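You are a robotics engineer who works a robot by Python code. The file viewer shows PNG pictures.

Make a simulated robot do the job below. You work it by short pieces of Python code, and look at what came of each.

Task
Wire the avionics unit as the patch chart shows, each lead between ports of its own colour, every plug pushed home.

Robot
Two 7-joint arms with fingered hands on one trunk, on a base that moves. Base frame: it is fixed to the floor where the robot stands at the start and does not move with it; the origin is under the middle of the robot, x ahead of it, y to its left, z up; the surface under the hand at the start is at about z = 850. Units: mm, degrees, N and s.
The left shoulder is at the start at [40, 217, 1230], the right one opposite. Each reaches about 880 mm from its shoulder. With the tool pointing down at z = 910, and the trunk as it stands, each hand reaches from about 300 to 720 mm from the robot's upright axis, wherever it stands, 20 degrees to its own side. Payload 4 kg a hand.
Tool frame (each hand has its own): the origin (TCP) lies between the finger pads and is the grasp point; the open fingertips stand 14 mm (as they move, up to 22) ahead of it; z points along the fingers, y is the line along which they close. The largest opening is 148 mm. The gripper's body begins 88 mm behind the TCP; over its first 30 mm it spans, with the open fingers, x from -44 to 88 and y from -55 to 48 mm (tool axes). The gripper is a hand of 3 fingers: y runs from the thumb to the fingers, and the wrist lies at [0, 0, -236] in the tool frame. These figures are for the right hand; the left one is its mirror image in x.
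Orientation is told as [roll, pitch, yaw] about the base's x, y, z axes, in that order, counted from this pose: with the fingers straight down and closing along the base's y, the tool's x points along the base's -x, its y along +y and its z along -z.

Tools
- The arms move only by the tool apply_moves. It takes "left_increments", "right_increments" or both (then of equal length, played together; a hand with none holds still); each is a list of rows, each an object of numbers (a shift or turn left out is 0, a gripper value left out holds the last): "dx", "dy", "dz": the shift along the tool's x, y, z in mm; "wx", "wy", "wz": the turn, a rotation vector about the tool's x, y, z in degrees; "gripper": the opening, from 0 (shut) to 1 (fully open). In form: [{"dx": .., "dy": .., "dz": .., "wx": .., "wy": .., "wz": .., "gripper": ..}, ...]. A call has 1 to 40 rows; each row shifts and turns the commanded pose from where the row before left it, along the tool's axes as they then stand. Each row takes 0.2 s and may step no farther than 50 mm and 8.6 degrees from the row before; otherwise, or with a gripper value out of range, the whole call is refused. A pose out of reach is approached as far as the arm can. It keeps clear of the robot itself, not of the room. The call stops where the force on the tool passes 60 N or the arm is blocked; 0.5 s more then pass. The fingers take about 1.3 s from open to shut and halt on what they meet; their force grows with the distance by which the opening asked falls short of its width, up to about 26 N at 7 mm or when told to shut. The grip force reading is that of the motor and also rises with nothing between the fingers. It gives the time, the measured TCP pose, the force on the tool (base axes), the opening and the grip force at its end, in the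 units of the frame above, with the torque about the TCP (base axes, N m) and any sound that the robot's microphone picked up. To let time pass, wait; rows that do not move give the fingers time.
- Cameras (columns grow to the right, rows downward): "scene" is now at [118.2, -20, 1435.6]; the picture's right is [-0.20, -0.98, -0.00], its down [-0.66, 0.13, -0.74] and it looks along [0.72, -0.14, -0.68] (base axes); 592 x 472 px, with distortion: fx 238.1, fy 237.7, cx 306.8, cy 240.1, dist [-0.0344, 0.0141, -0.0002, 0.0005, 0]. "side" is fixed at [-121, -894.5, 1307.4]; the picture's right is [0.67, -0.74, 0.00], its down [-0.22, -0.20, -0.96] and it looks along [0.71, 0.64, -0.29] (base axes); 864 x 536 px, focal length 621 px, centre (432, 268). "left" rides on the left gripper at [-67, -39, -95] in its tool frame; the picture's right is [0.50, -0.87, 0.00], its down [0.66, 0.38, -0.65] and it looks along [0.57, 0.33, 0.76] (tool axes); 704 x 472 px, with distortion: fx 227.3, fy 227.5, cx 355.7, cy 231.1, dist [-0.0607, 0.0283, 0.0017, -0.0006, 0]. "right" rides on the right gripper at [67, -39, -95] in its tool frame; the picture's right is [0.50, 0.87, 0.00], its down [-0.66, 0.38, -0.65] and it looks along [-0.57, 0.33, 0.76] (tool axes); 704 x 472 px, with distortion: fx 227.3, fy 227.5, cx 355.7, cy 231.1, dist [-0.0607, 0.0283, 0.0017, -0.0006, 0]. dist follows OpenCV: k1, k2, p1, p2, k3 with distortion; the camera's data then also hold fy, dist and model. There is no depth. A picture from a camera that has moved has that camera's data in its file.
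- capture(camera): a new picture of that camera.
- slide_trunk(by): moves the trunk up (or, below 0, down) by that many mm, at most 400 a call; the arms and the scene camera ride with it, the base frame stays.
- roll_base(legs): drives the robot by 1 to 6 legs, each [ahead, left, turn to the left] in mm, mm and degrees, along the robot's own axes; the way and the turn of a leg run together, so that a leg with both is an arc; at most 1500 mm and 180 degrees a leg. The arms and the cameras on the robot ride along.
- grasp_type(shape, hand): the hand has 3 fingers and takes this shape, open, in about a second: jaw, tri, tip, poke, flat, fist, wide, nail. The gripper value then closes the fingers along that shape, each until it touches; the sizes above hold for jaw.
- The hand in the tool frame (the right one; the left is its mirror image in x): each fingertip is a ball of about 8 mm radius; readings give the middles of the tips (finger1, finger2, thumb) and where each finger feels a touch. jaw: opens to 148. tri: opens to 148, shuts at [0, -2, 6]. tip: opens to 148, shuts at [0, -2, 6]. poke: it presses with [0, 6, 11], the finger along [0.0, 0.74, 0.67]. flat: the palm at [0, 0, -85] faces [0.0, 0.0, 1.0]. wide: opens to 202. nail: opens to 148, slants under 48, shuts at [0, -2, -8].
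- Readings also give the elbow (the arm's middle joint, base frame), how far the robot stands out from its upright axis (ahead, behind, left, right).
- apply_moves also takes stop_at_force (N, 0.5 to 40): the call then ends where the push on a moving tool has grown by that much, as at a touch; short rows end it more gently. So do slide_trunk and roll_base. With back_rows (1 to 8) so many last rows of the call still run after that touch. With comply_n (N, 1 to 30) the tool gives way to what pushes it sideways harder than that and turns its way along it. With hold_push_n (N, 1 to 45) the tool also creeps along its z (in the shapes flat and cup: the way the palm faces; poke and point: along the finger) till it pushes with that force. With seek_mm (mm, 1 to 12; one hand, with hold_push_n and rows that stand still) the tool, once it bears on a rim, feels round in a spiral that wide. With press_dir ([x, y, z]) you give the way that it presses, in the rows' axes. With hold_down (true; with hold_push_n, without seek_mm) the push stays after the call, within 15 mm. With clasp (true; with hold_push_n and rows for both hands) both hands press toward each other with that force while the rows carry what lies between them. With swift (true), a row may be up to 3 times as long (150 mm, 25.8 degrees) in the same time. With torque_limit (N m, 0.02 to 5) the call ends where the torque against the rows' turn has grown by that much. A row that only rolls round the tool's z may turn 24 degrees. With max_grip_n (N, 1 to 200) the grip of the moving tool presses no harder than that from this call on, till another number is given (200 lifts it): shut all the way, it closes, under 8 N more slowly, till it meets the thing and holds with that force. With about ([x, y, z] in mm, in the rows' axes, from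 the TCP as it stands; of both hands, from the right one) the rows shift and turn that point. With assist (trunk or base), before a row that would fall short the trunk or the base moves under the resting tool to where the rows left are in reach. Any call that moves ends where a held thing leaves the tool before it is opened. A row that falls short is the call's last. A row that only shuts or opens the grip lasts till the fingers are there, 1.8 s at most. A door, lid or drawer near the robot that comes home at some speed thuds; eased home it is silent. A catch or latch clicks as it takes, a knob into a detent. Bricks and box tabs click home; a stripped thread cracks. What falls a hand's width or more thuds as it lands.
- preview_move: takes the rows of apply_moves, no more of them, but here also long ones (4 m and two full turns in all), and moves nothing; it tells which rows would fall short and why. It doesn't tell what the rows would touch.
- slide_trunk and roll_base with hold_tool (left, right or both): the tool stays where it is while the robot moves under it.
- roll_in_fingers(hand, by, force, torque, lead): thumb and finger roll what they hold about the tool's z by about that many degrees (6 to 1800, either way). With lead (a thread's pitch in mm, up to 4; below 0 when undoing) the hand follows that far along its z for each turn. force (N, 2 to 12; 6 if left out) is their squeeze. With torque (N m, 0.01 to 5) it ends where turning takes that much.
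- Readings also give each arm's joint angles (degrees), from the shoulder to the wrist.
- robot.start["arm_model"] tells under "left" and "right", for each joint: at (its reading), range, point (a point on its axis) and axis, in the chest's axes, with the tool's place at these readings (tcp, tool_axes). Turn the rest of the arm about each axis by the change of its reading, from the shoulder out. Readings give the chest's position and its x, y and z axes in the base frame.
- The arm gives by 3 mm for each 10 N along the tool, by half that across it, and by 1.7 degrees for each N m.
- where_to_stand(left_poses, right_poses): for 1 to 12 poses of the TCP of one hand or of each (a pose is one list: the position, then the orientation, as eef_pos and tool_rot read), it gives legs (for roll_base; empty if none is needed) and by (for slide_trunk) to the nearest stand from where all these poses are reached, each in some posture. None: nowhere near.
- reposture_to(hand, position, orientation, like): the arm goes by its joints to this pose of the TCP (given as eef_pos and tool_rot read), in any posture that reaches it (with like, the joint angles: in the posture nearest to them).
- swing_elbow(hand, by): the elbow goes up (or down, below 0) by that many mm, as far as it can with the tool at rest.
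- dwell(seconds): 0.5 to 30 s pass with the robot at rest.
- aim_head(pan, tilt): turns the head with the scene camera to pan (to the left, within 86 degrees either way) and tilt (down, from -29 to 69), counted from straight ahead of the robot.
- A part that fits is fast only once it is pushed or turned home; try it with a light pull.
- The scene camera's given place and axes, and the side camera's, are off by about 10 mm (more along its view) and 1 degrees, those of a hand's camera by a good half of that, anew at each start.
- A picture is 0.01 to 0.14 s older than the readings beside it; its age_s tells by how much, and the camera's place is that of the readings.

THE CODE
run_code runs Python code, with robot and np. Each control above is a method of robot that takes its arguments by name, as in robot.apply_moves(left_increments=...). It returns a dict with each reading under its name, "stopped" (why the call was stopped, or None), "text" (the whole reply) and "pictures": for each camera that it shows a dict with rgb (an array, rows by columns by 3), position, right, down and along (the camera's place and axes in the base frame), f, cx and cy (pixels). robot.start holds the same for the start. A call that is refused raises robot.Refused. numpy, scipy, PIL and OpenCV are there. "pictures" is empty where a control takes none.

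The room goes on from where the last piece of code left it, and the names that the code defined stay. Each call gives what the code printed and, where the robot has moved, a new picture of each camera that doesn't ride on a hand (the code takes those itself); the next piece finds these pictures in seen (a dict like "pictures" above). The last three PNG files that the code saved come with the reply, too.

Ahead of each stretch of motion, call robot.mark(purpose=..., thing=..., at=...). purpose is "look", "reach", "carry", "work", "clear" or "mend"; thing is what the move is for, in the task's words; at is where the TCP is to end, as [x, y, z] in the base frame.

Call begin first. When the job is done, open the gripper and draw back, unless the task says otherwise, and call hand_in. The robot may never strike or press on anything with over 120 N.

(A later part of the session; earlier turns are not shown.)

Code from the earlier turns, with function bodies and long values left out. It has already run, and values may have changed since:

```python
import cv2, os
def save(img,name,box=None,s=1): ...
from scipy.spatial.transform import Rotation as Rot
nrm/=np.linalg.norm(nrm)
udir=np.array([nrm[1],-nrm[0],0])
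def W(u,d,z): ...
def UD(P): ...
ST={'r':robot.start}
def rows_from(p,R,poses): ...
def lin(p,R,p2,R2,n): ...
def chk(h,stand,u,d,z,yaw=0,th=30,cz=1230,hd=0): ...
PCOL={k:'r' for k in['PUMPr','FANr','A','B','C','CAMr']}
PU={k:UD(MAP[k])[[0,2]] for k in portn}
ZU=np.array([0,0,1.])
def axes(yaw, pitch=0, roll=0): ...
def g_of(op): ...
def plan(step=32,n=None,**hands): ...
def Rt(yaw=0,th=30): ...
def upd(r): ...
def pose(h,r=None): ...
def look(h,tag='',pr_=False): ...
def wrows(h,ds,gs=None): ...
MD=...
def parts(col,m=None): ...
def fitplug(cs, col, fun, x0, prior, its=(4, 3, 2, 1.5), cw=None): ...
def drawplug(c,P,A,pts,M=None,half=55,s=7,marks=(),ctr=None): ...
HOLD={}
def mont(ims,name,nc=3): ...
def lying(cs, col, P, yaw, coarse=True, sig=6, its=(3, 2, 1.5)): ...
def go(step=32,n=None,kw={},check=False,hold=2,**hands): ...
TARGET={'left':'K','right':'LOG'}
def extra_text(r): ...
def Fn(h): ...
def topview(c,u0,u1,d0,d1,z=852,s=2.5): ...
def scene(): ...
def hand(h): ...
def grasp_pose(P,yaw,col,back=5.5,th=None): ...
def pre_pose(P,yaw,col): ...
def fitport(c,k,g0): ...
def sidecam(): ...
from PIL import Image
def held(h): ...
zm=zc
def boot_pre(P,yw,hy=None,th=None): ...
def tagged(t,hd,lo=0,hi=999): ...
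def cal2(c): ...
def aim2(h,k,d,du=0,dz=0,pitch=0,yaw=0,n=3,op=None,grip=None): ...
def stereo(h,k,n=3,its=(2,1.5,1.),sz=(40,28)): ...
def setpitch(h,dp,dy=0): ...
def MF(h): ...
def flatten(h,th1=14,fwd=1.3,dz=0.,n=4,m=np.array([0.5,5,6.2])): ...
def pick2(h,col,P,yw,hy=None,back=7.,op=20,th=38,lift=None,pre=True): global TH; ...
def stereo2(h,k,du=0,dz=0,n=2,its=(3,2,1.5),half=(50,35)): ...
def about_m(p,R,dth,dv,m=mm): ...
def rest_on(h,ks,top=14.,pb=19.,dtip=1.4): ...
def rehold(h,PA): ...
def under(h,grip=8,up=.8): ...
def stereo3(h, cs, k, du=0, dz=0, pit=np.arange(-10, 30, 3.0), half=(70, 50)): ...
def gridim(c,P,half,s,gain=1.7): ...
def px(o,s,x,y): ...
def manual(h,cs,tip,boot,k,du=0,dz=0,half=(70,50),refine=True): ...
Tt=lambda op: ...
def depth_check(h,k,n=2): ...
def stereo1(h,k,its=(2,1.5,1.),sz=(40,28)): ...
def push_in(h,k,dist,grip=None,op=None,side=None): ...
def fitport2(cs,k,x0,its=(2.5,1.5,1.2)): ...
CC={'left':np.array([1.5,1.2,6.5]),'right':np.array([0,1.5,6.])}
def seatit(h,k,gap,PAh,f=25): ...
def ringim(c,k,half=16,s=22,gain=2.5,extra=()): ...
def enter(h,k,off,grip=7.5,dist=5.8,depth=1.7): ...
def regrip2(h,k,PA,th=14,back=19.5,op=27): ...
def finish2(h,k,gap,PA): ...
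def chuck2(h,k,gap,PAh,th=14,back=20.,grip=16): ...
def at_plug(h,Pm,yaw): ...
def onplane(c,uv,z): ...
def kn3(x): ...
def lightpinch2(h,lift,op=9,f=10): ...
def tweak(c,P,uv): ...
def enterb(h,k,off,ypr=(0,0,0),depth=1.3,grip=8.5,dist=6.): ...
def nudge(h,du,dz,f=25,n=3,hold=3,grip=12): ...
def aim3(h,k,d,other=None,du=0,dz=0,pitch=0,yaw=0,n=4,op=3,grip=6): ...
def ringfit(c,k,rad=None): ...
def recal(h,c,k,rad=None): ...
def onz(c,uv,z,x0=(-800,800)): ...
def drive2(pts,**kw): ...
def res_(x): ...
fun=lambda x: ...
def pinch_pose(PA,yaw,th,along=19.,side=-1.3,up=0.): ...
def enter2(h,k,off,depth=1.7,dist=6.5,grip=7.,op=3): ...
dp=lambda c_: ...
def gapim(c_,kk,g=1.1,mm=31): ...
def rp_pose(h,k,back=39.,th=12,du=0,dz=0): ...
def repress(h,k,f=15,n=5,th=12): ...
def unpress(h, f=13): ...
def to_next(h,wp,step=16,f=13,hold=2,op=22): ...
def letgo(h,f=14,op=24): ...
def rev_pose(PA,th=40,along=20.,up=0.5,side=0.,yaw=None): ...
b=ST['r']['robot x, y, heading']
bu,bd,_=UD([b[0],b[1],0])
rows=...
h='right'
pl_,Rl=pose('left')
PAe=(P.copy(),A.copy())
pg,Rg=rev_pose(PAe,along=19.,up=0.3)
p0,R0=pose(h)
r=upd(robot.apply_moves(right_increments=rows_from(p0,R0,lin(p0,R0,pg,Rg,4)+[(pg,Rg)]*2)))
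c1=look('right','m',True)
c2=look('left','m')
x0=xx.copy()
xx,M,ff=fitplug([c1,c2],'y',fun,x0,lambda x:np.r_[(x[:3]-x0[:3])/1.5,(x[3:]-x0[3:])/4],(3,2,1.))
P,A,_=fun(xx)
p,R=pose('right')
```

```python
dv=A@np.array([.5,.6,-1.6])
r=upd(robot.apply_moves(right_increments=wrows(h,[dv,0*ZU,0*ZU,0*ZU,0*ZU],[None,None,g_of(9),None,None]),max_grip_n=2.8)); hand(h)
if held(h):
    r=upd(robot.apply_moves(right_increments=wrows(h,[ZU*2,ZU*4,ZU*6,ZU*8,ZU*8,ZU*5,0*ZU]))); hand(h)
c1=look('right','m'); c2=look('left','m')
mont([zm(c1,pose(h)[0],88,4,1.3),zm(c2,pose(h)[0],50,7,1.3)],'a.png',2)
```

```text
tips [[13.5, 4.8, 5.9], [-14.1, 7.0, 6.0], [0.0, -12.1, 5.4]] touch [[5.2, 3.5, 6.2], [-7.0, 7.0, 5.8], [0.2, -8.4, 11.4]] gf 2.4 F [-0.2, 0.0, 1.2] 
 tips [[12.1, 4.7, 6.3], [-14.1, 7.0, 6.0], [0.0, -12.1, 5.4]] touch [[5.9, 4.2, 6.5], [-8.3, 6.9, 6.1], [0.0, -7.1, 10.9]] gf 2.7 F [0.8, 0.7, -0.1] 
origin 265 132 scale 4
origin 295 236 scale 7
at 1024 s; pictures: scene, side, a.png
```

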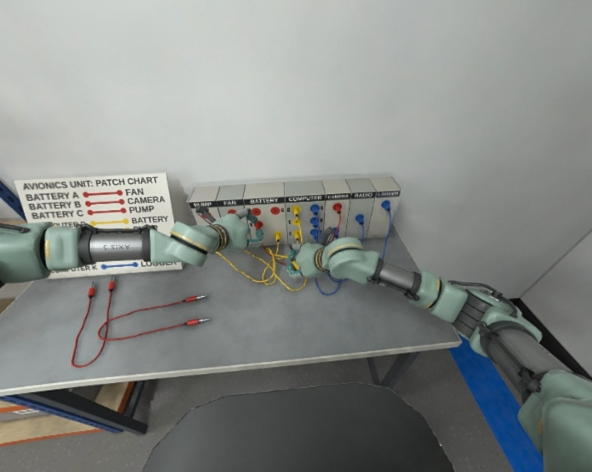

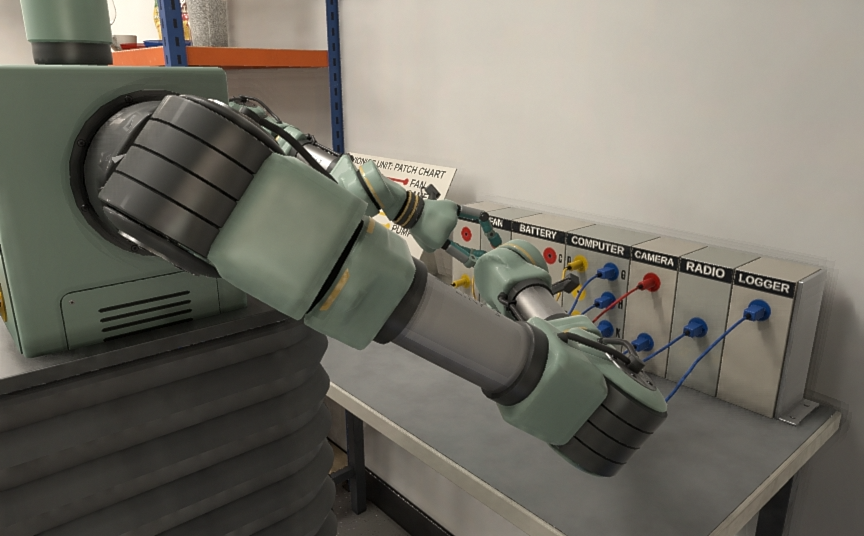

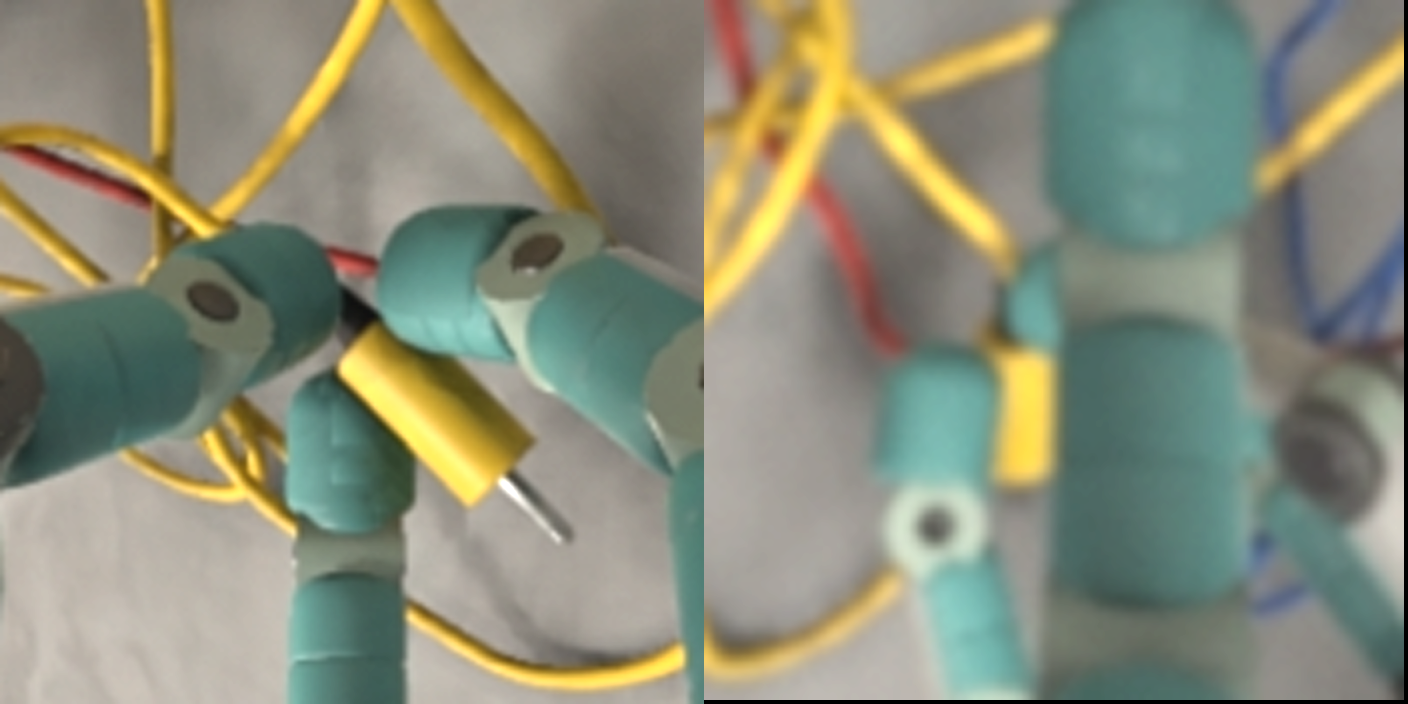

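```python
robot.mark(purpose='mend',thing='yellow plug for E, turned and laid on clear bench',at=list(W(215,275,868)))
r=go(step=22,check=True,right=dict(wp=[(W(255,160,935),Rt(48,42)),(W(235,220,935),Rt(92,48)),(W(213,272,888),Rt(140,52))]),left=dict(wp=[(W(55,150,1015),Rt(-45,34))]))
hand(h); print(extra_text(r))
c1=look('right','m'); c2=look('left','m'); cs=scene()
mont([c1['rgb'],c2['rgb']],'a.png',2); mont([topview(cs,-50,450,0,400,z=856,s=2.4)],'b.png')
```

```text
tips [[12.2, 5.1, 5.3], [-14.1, 7.0, 6.0], [0.0, -12.1, 5.4]] touch [[6.2, 3.4, 6.1], [-7.0, 6.4, 5.6], None] gf 2.4 F [-0.5, -0.7, 1.1] 
[]
at 1034 s; pictures: scene, side, a.png, b.png
```

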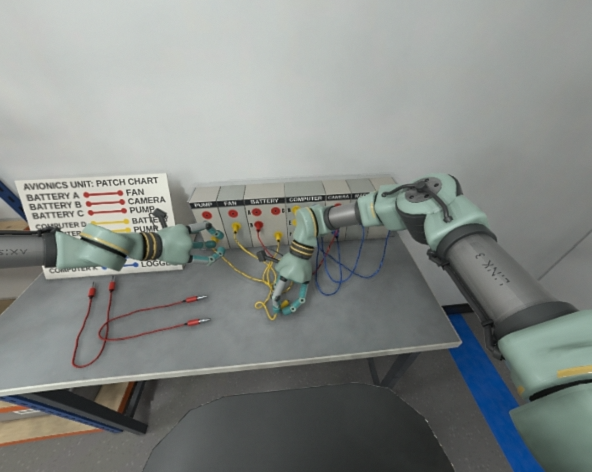

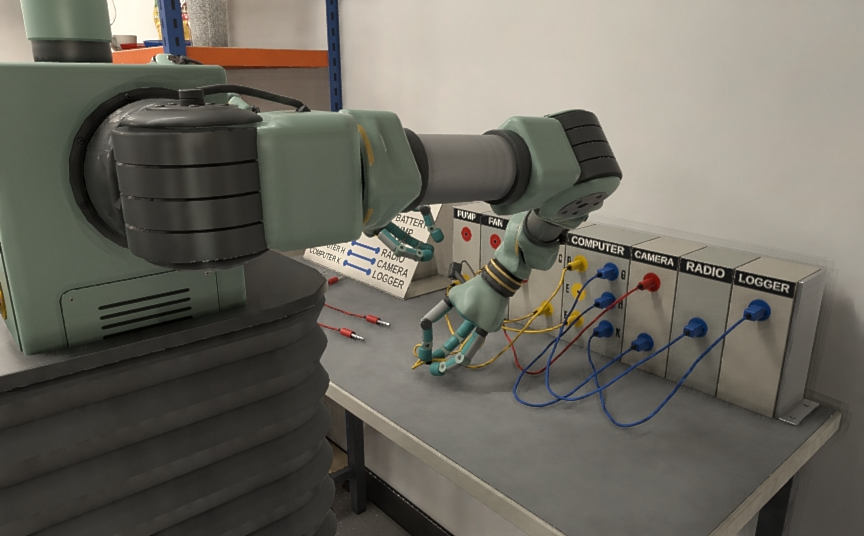

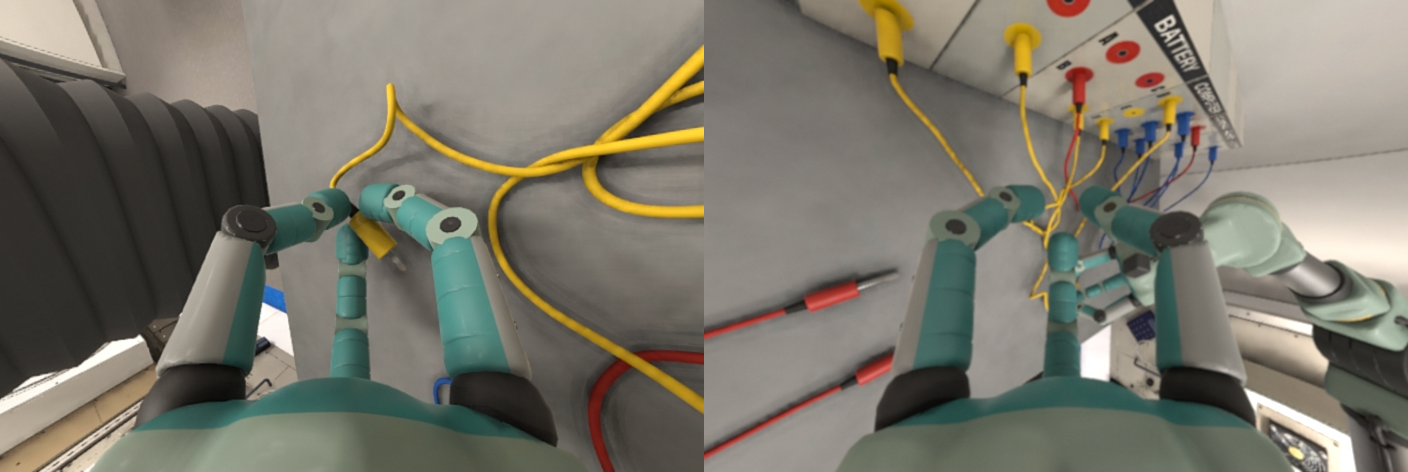

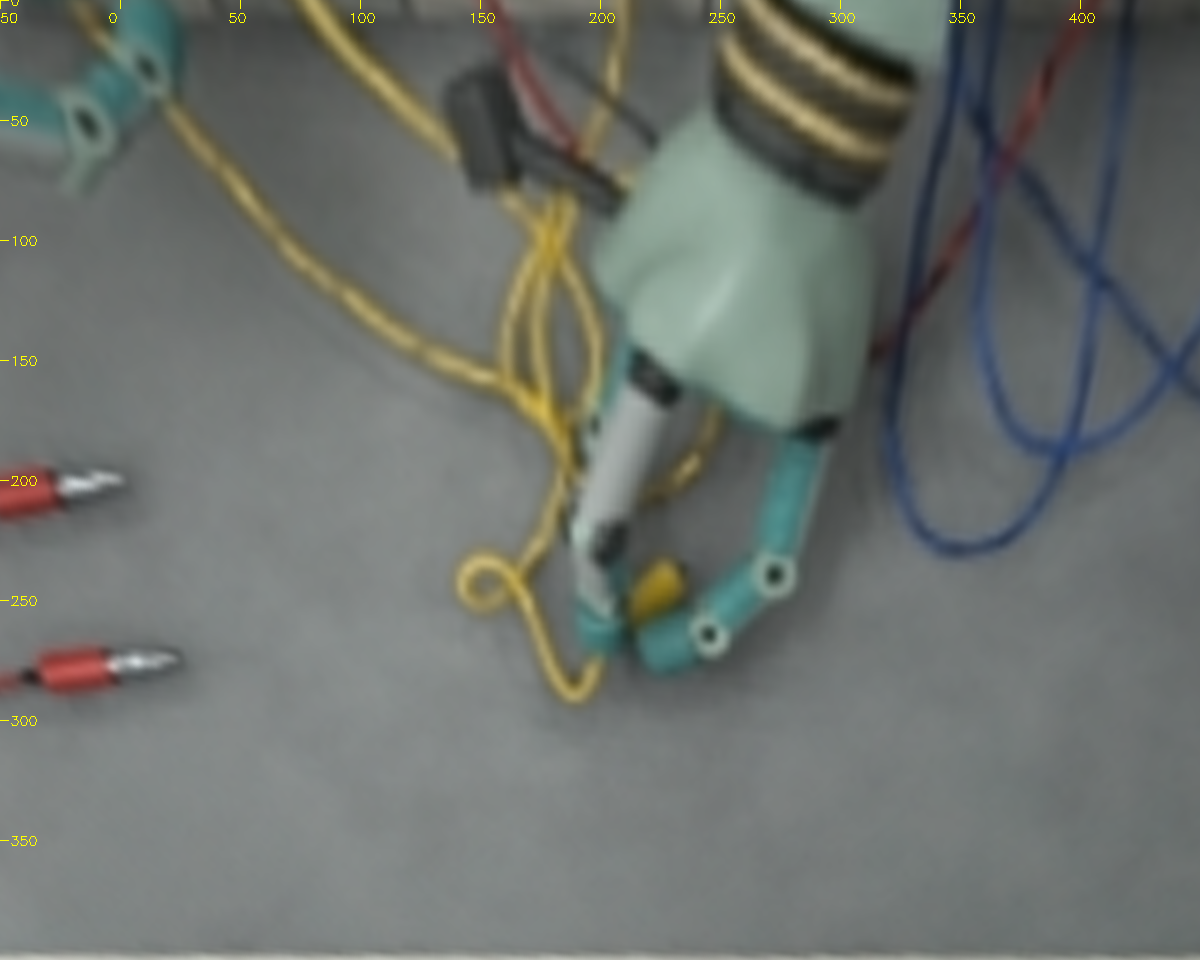

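```python
r=upd(robot.apply_moves(right_increments=wrows(h,[-ZU*7,-ZU*6,-ZU*3.5,-ZU*2,-ZU*1.5,-ZU*1]),stop_at_force=2.5)); hand(h); print(UD(pose(h)[0]))
robot.mark(purpose='clear',thing='yellow plug for E',at=list(W(400,200,1020)))
r=upd(robot.apply_moves(right_increments=[dict(gripper=g_of(20)),dict(dx=0.),dict(dx=0.)]+wrows(h,[ZU*4,ZU*12]))); hand(h)
r=go(step=30,check=True,right=dict(wp=[(W(230,262,930),Rt(130,50)),(W(330,225,990),Rt(85,44)),(W(400,190,1030),Rt(50,38))]))
cs=scene(); mont([topview(cs,-50,450,0,400,z=856,s=2.4)],'b.png')
```

```text
tips [[12.3, 4.1, 4.9], [-14.1, 7.1, 6.5], [0.0, -12.1, 5.4]] touch [[6.3, 4.1, 6.3], [-8.5, 7.0, 7.3], [0.2, -6.7, 9.4]] gf 2.8 F [-0.4, -0.3, 1.8] 
[213.2 272.  868. ]
 tips [[15.1, 8.3, 5.8], [-17.0, 9.7, 6.0], [-0.5, -16.4, 6.9]] touch None gf 0.0 F [-0.3, 0.3, 0.1]
at 1045 s; pictures: scene, side, b.png
```

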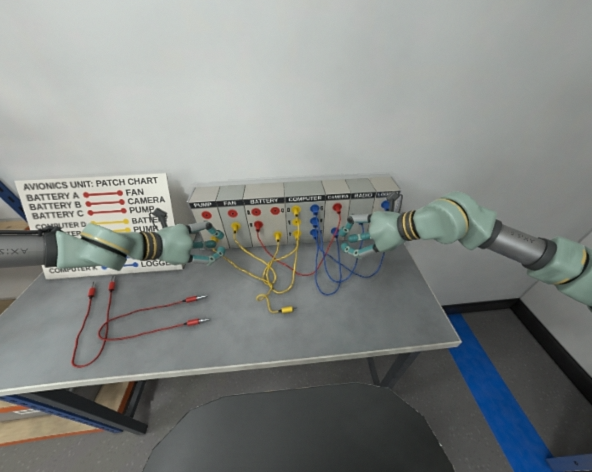

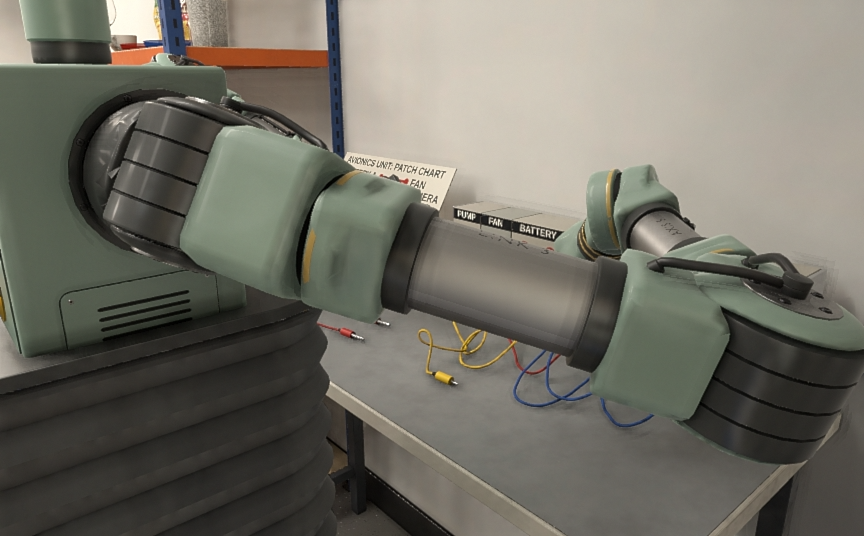

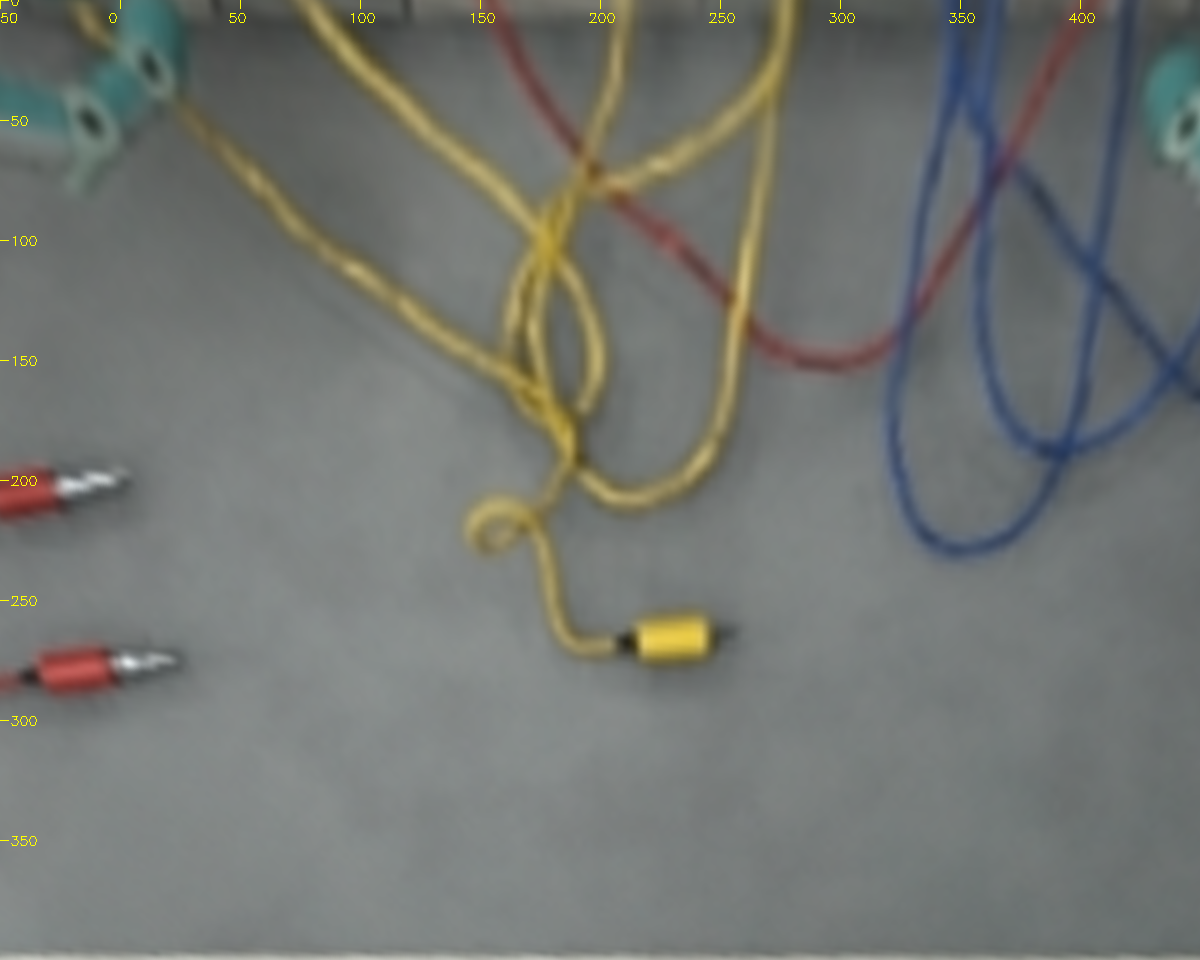

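```python
h='left'; TH=38
Pa,ya,i2=lying([cs],'y',W(230,267,855.5),-85)
p1,R1=pre_pose(Pa,-80,'y'); p1=p1+axes(-80)[:,0]*12+ZU*8
robot.mark(purpose='mend',thing='yellow plug for E',at=list(p1))
r=go(step=32,check=True,left=dict(wp=[(W(170,262,960),Rt(-72,38)),(p1,R1)],op=20))
c=look('left','y'); print(extra_text(r))
Pa,ya,i2=lying([c],'y',Pa,ya)
mont(i2+[c['rgb']],'a.png')
```

```text
lying y [229.4 265.1 855.5] -80.3 n [204]
[]
lying y [232.6 268.5 855.5] -93.4 n [80]
at 1049 s; pictures: scene, side, a.png
```

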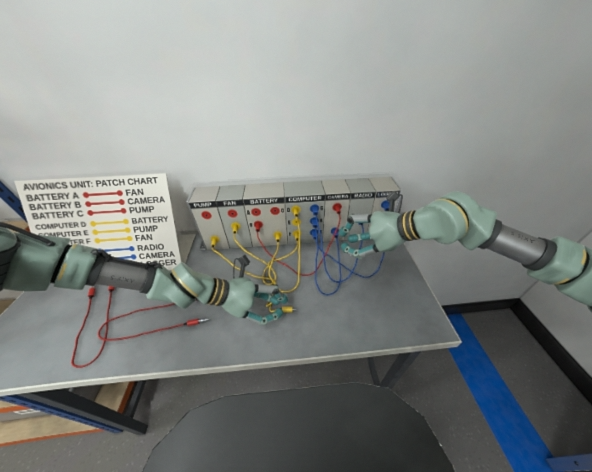

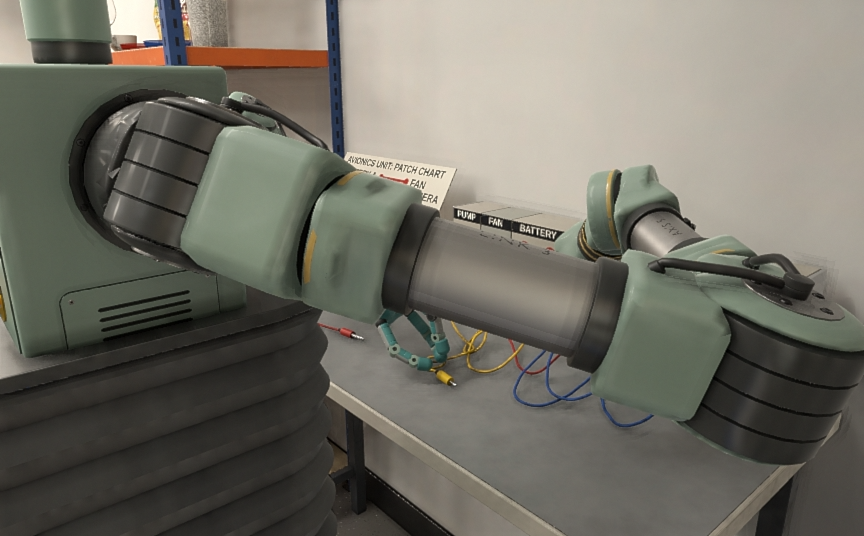

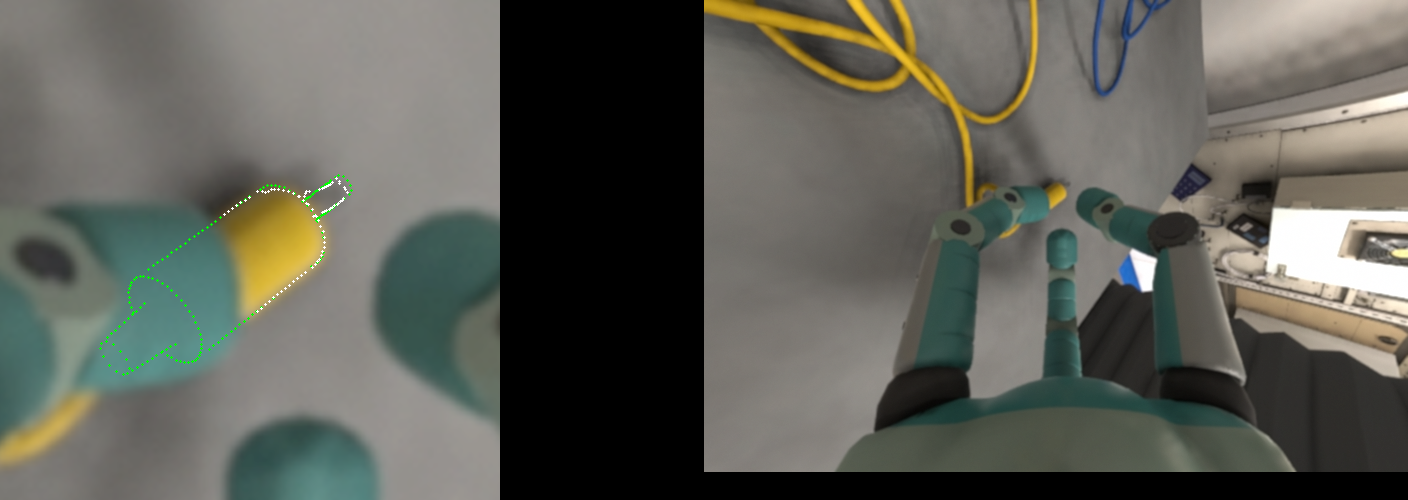

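```python
cs=scene(); cl=look('left','x'); cr=look('right','x')
from PIL import Image
Image.fromarray(cv2.resize(cs['rgb'],None,fx=2,fy=2,interpolation=cv2.INTER_CUBIC)).save('s.png')
Image.fromarray(cv2.resize(cl['rgb'],None,fx=2,fy=2,interpolation=cv2.INTER_CUBIC)).save('l.png')
Image.fromarray(cv2.resize(cr['rgb'],None,fx=2,fy=2,interpolation=cv2.INTER_CUBIC)).save('r.png')
print(UD(pose('left')[0]),UD(pose('right')[0]),UD(Pa),ya)
```

```text
[209.6 269.8 891.8] [ 399.8  186.1 1031. ] [232.6 268.5 855.5] -93.3840396013949
at 1049 s; pictures: s.png, l.png, r.png
```

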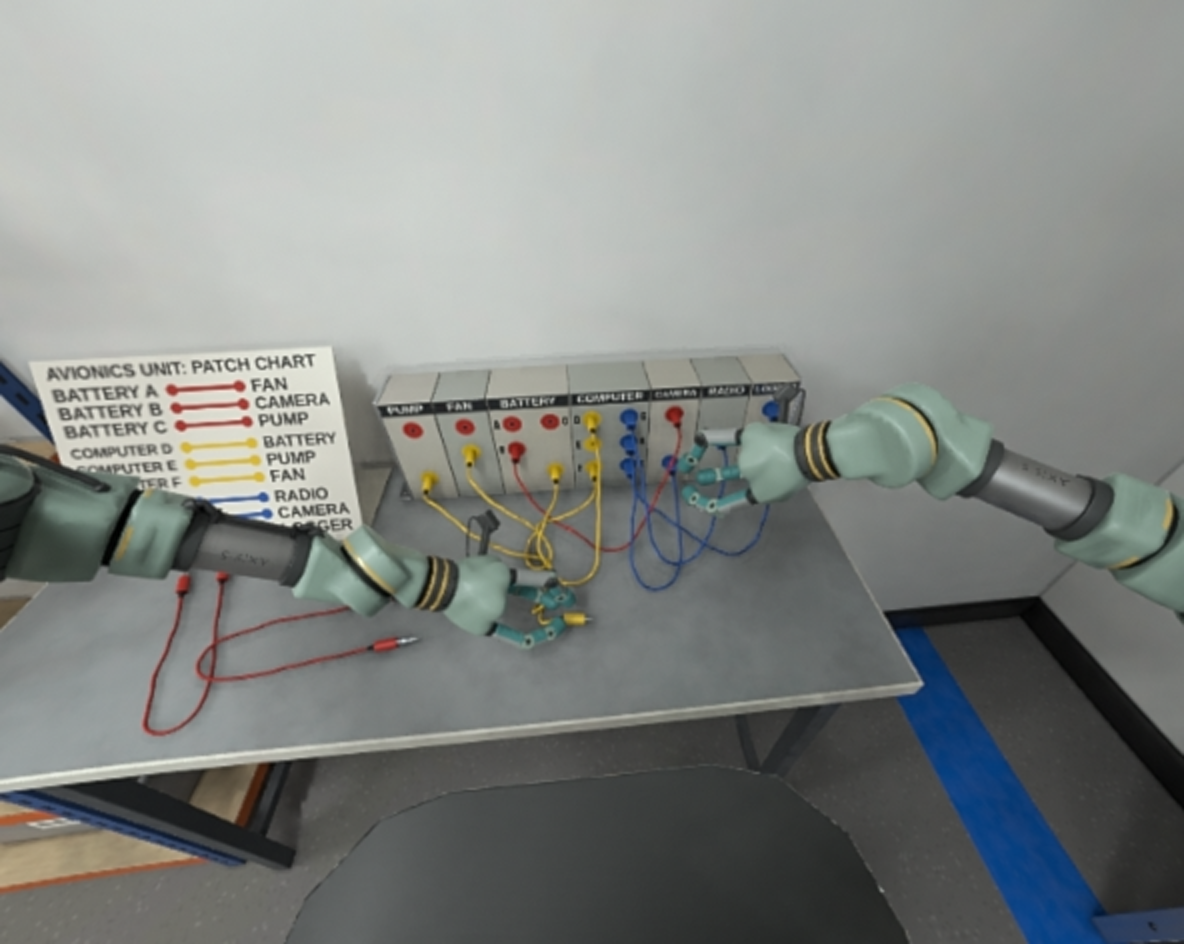

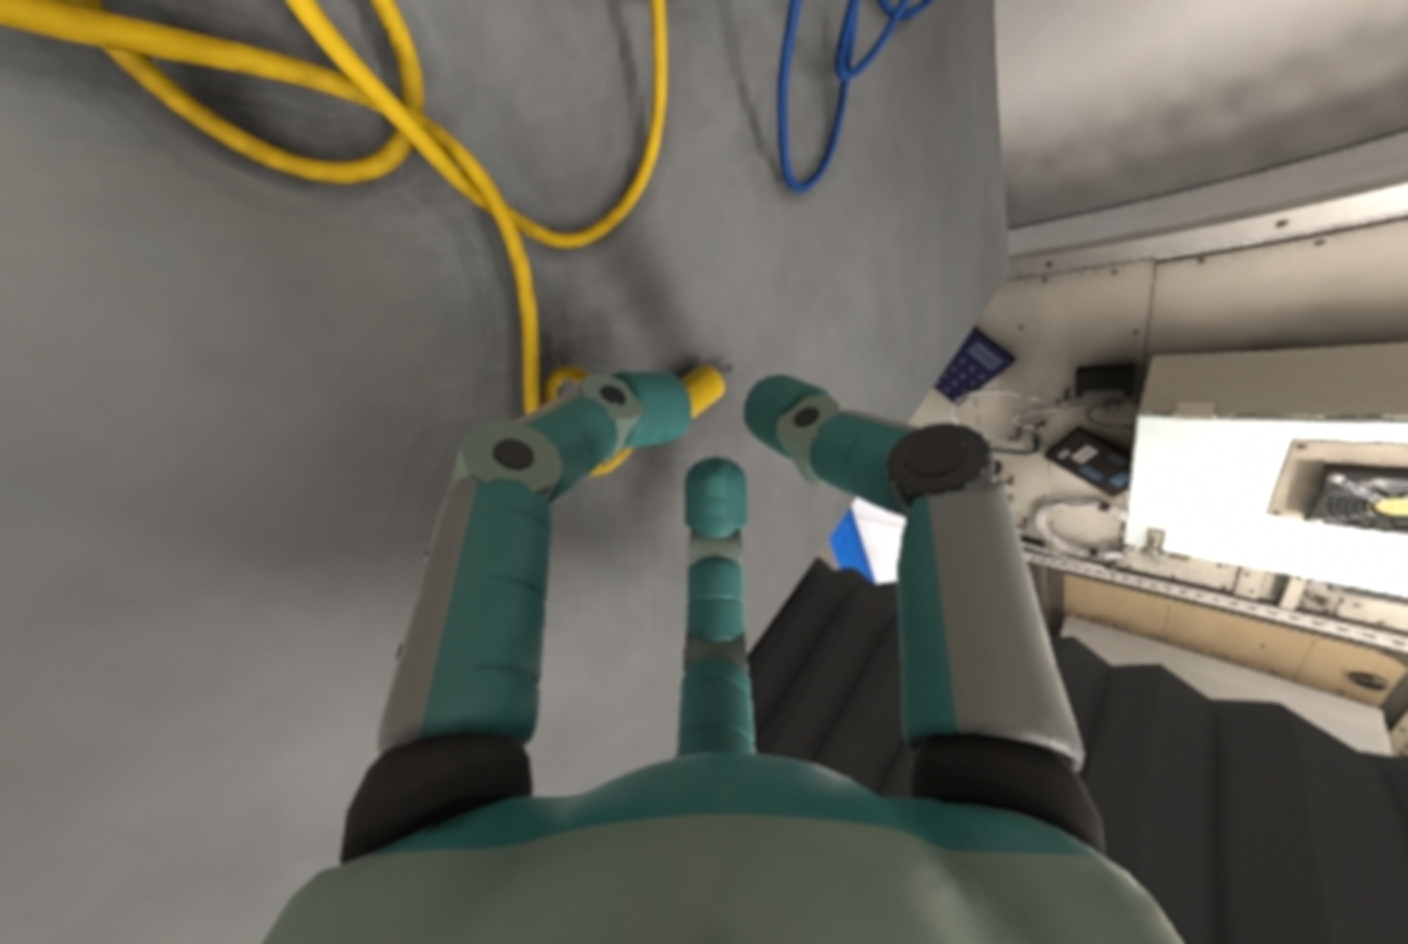

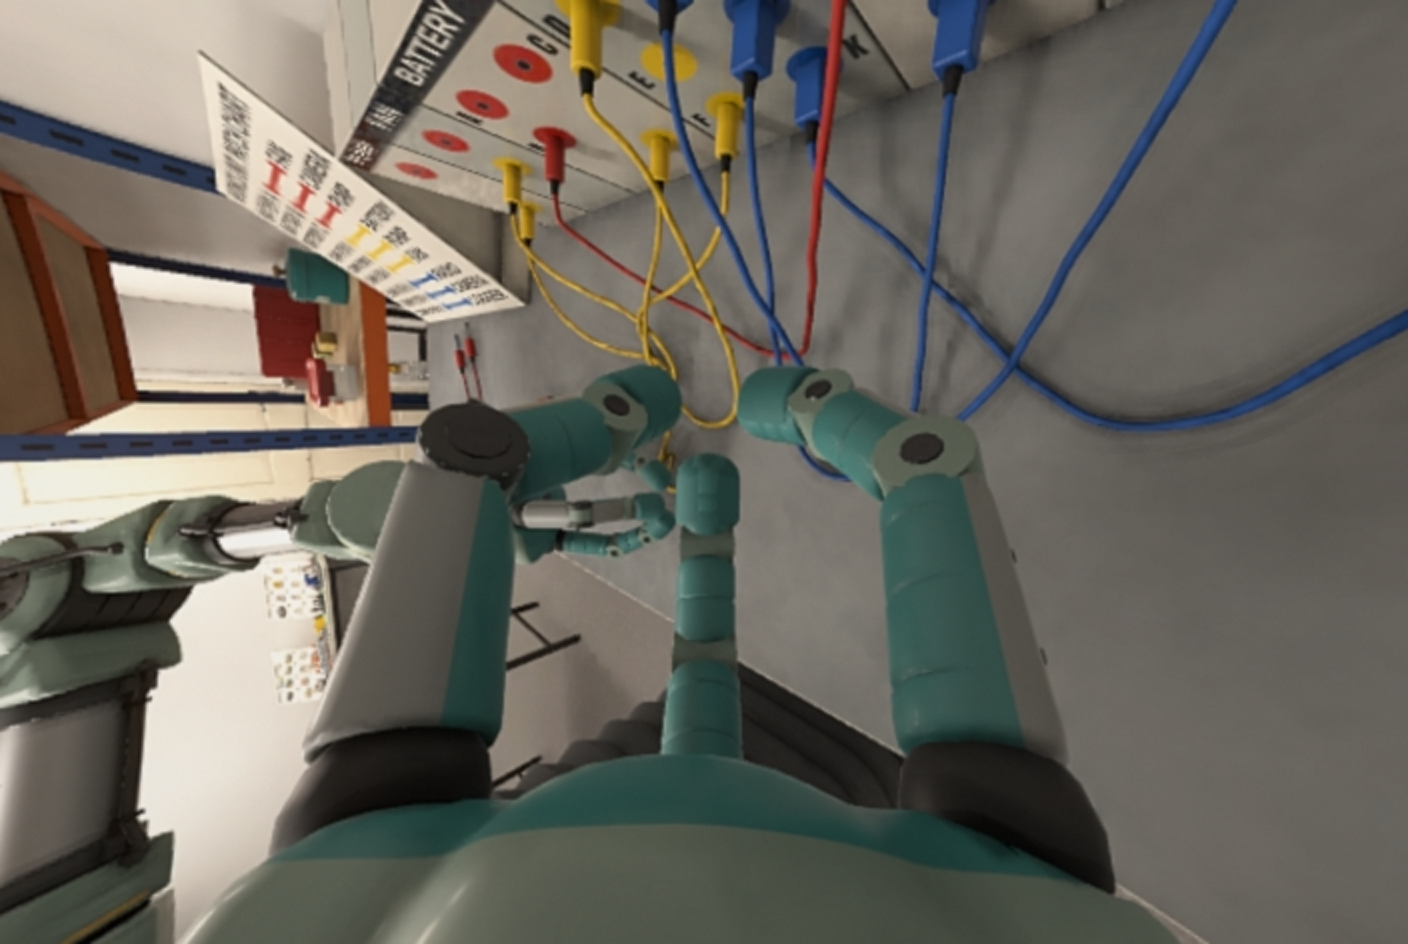

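```python
h='left'; k='E'; Pk=W(PU[k][0],0,PU[k][1]); O_=np.array([PU[k][0],0,PU[k][1]])
robot.mark(purpose='mend',thing='yellow plug for COMPUTER E',at=list(grasp_pose(Pa,-87,'y',6.5,38)[0]))
ok,ims=pick2(h,'y',Pa,ya,-87,back=6.5); print(ok,held(h),extra_text(ST['r'])); TARGET[h]='E'
mont(ims,'a.png',2)
cl=look('left','x'); save(cl['rgb'],'l.png',s=2)
```

```text
lying y [232.3 269.2 855.5] -97.8 n [69]
seat: plug from pinch [ 5.8 -1.4 -3.2] z 1.1 touch [None, [18.4, 14.1, 11.1], None] F [-1.1, 1.7, 5.6]
 tips [[-15.4, 6.8, 4.6], [16.0, 7.6, 4.9], [-0.3, -18.2, 5.5]] touch [[-18.1, 14.4, 11.7], [17.0, 14.4, 9.8], None] gf 0.1 F [-2.3, 2.4, 11.4] 
 tips [[-12.9, 3.0, 5.5], [12.8, 4.0, 6.4], [-0.3, -10.1, 4.8]] touch [[-7.6, 4.9, 5.3], [10.1, 6.7, 7.4], [1.2, -5.0, 9.3]] gf 2.6 F [-0.2, 2.4, 6.0] 
 tips [[-12.8, 4.3, 5.8], [12.9, 5.5, 6.2], [-0.3, -10.1, 4.8]] touch [[-5.7, 6.5, 6.5], [8.5, 5.0, 7.4], [1.6, -3.3, 8.8]] gf 2.1 F [0.2, 0.1, 0.0] 
left in tool [ 1.6 -8.9 23.1 -0.9  8.8  0. ] n [76] | tip udz [263.7 265.9 884.7] ypr [-87.6   8.8  -0.2]
 tips from plug front (along, side, up) [-21.8   1.2   3. ] thumb [-11.7   1.7  14.2] gap 25.7
True True []
at 1060 s; pictures: scene, side, a.png, l.png
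```

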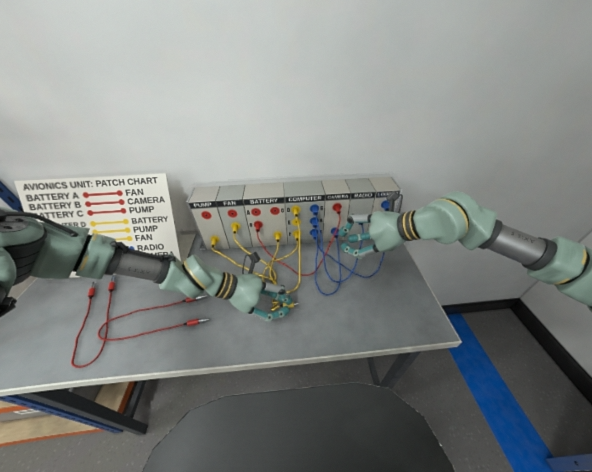

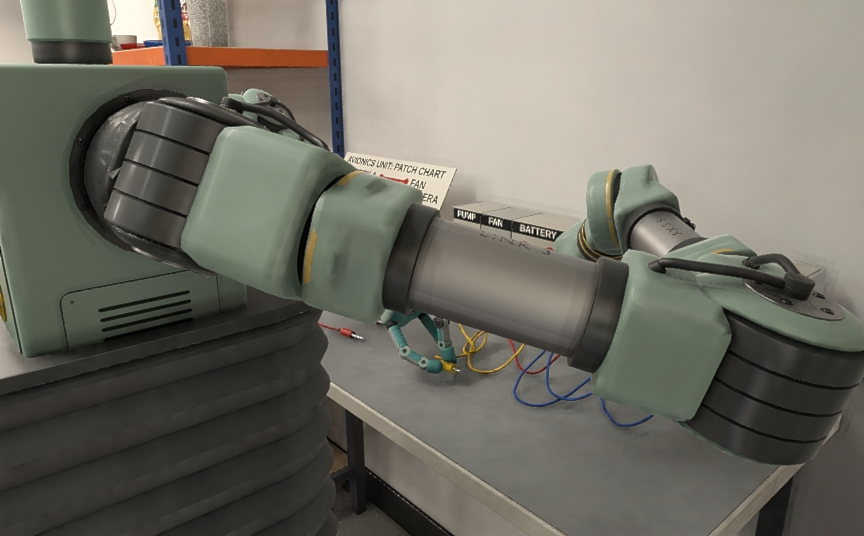

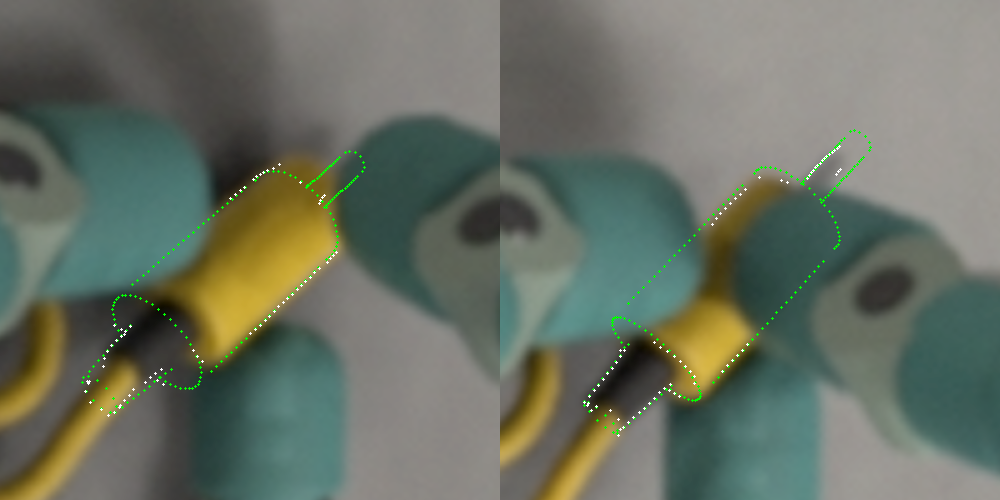

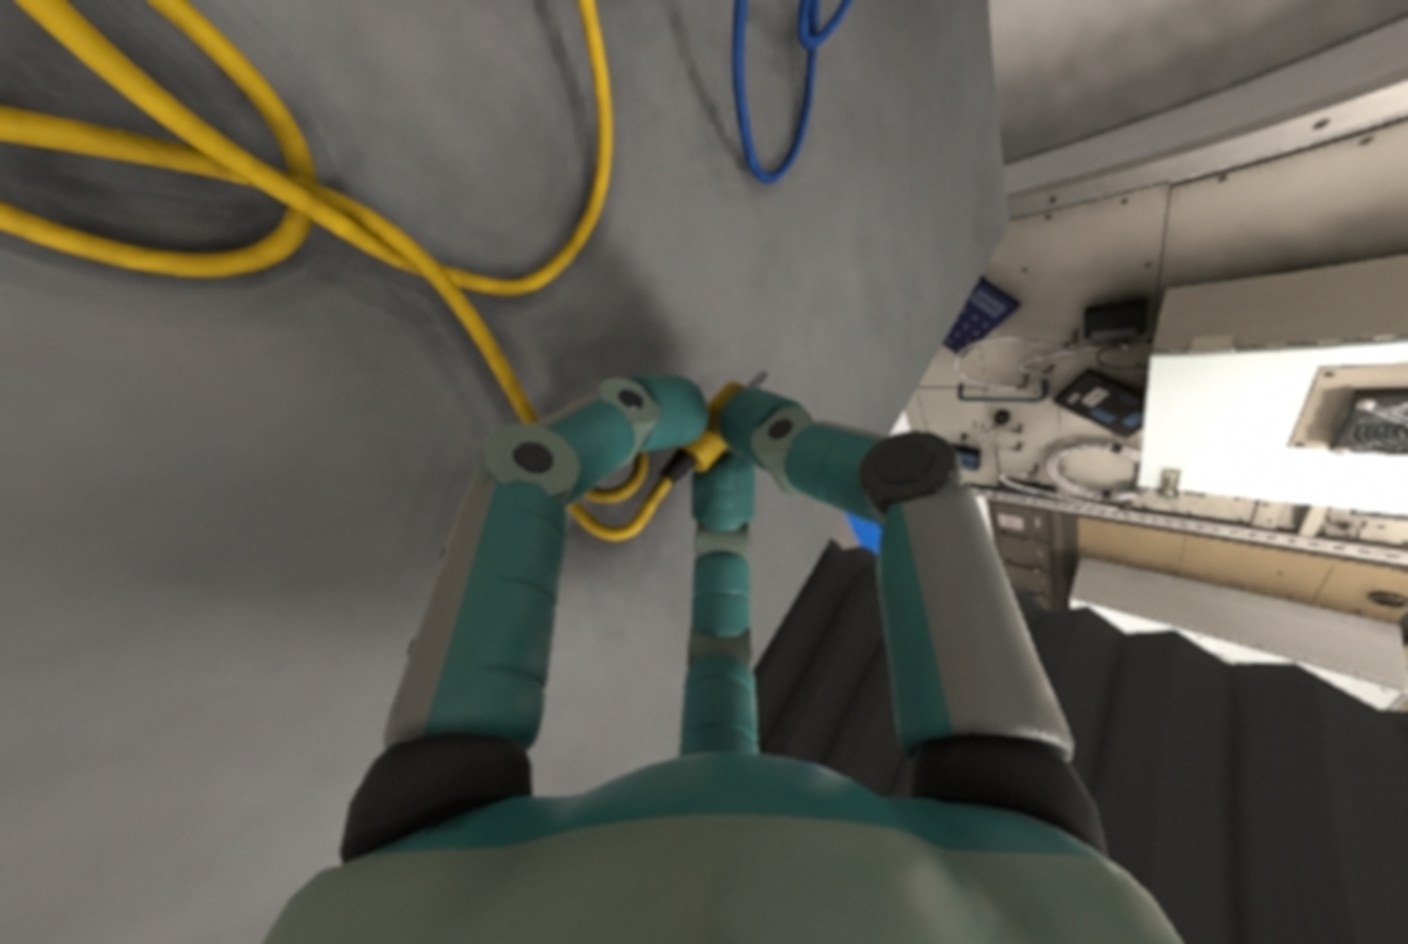

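```python
ROLL={'left':0.,'right':0.}
def Qr(h): return axes(0,0,ROLL[h])@axes(0).T
def at_port(h,k,d,du=0,dz=0):
    H=HOLD[h]; R=axes(0,0,ROLL[h])@H['A'].T; tip=W(PU[k][0]+du,d,PU[k][1]+dz)
    return tip-R@(H['P']+H['A'][:,0]*MD[H['col']]['pl']),R
def aim2(h,k,d,du=0,dz=0,pitch=0,yaw=0,n=3,op=None,grip=None):
    H=HOLD[h]; p,R=pose(h); R1=axes(yaw,pitch,ROLL[h])@H['A'].T; p1=W(PU[k][0]+du,d,PU[k][1]+dz)-R1@(H['P']+H['A'][:,0]*MD[H['col']]['pl'])
    ps=lin(p,R,p1,R1,n)+[(p1,R1)]*2; kw=dict(max_grip_n=grip) if grip else {}
    if op is not None: ps[0]=ps[0]+(g_of(op),)
    r=upd(robot.apply_moves(**{h+'_increments':rows_from(p,R,ps)},**kw)); hand(h)
def regrip2(h,k,PA,th=14,back=19.5,op=27):
    p0,R0=pose(h); R=Qr(h)@Rt(0,th); p=PA[0]-PA[1][:,0]*back-R@CC[h]; n=max(3,int(np.ceil(np.degrees(Rot.from_matrix(R0.T@R).magnitude())/8)))
    ps=[(p0,R0,g_of(23))]+lin(p0,R0,p,R,n)+[(p,R)]*2; ps[2]=ps[2]+(g_of(op),)
    r=upd(robot.apply_moves(**{h+'_increments':rows_from(p0,R0,ps)},max_grip_n=18)); print('regrip',extra_text(r),Fn(h),r.get(h+'_touch'))
    HOLD.pop(h,None); c=look(h,'regrip'); x,PA2,im=fitport(c,k,UD(PA[0])[1]); p,R=pose(h)
    print(' chuck centre from plug front',PA2[1].T@(p+R@CC[h]-PA2[0])); return x,PA2,im
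def chuck2(h,k,gap,PAh,th=14,back=20.,grip=16):
    Pk=W(PU[k][0],0,PU[k][1]); PA0=(Pk-nrm*gap,axes(0,0,ROLL[h])); R=Qr(h)@Rt(0,th); p=PA0[0]-PA0[1][:,0]*back-R@CC[h]; p0,R0=pose(h)
    ph=PAh[0]-PAh[1][:,0]*back-R@CC[h]; pm=p+(ph-p)*.6+0*ZU; pm=pm+nrm*((p-pm)@nrm)
    r=upd(robot.apply_moves(**{h+'_increments':rows_from(p0,R0,[(pm,R),(pm,R,0.),(pm,R),((pm+p)/2,R),(p,R),(p,R),(p,R)])},max_grip_n=grip)); hand(h)
    HOLD[h]=dict(col=PCOL[k],P=R.T@(PA0[0]-p),A=R.T@PA0[1]); t=r.get(h+'_touch'); print('F',MF(h)); tp=np.array(r[h+'_fingertips'])
    return bool(t) and sum(x is not None for x in t)==3 and abs(tp[0,0]-tp[1,0])>16.5 and -16<tp[2,1]<-9
ROLL['left']=-35.
pE,RE=at_port('left','E',13); p0,R0=pose('left')
print(UD(pE),[UD(pE+RE@v).round(0) for v in np.array([[0,0,-88.],[0,0,-236],[-67,-39,-95],[40,20,-35],[-40,20,-35],[0,-45,-35]])])
from scipy.spatial.transform import Slerp
sl=Slerp([0,1],Rot.from_matrix([R0,RE]))
wpL=[(W(222,225,945),sl(.35).as_matrix()),(W(212,140,982),sl(.8).as_matrix()),(W(232,72,968),RE),(pE,RE)]
pR,RR=W(340,108,1052),Rt(48,38)
rows=plan(26,None,left=dict(wp=wpL),right=dict(wp=[(pR,RR)])); print(len(rows['left_increments']))
print(robot.preview_move(**rows)['text'])
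print([UD(pR+RR@v).round(0) for v in np.array([[0,0,-88.],[0,0,-236],[67,-39,-95],[40,20,-35],[-40,20,-35],[0,-45,-35]])])
```

```text
[269.7  48.8 955.2] [array([ 234.,  109., 1008.]), array([ 174.,  210., 1098.]), array([160.,  87., 996.]), array([296.,  87., 988.]), array([231.,  88., 942.]), array([ 237.,   40., 1001.])]
30
every row is in reach
left fingertips at the last pose, as now bent (base frame): [[752.0, -393.0, 943.0], [749.0, -409.0, 954.0], [765.0, -395.0, 959.0]]
right fingertips at the last pose, as now bent (base frame): [[694.0, -468.0, 1040.0], [674.0, -445.0, 1040.0], [697.0, -446.0, 1061.0]]
[array([ 392.,  154., 1106.]), array([ 478.,  232., 1197.]), array([ 423.,   92., 1141.]), array([ 396.,  105., 1058.]), array([ 343.,  164., 1058.]), array([ 340.,  108., 1109.])]
at 1062 s; pictures: scene, side
```

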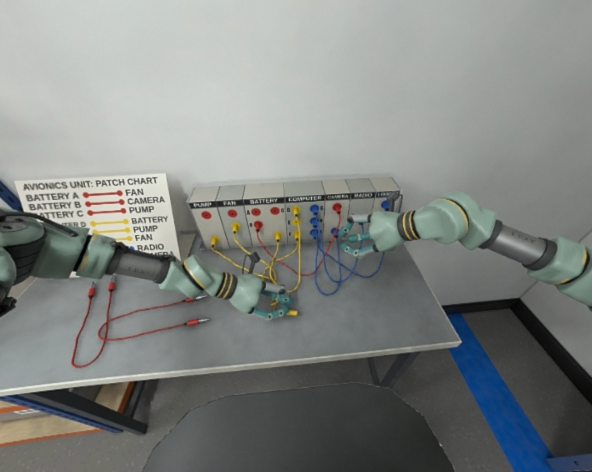

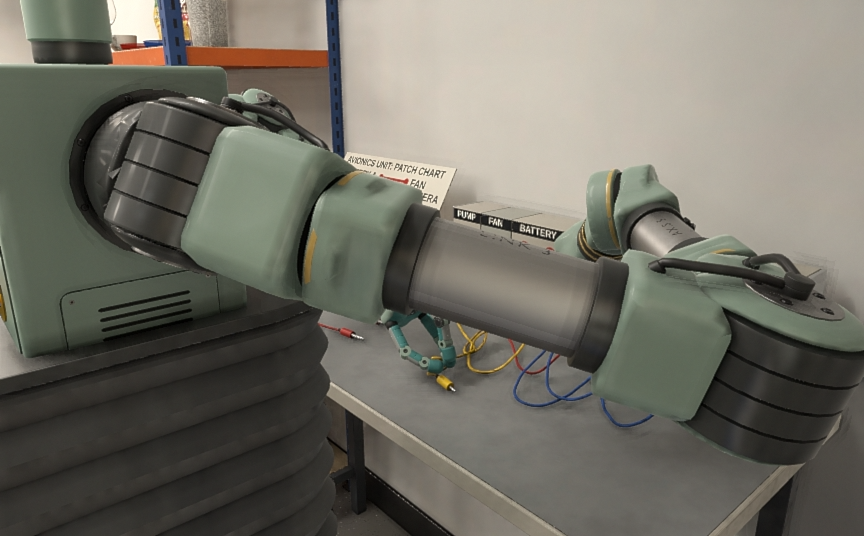

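```python
cs=scene(); cl=look('left','x'); cr=look('right','x'); sd=sidecam(); hand('left')
save(cl['rgb'],'l.png',s=2)
mont([zm(cs,W(220,270,860),50,7),zm(sd,W(220,270,860),70,5),topview(cs,80,360,130,400,s=2.5),topview(cl,80,360,130,400,s=2.5)],'a.png',2)
```

```text
tips [[-12.8, 4.3, 5.8], [12.9, 5.5, 6.2], [-0.3, -10.1, 4.8]] touch [[-5.7, 6.5, 6.5], [8.5, 5.0, 7.4], [1.6, -3.3, 8.8]] gf 2.1 F [0.2, 0.1, 0.0] 
origin 232 260 scale 7
origin 367 303 scale 5
at 1062 s; pictures: l.png, a.png
```

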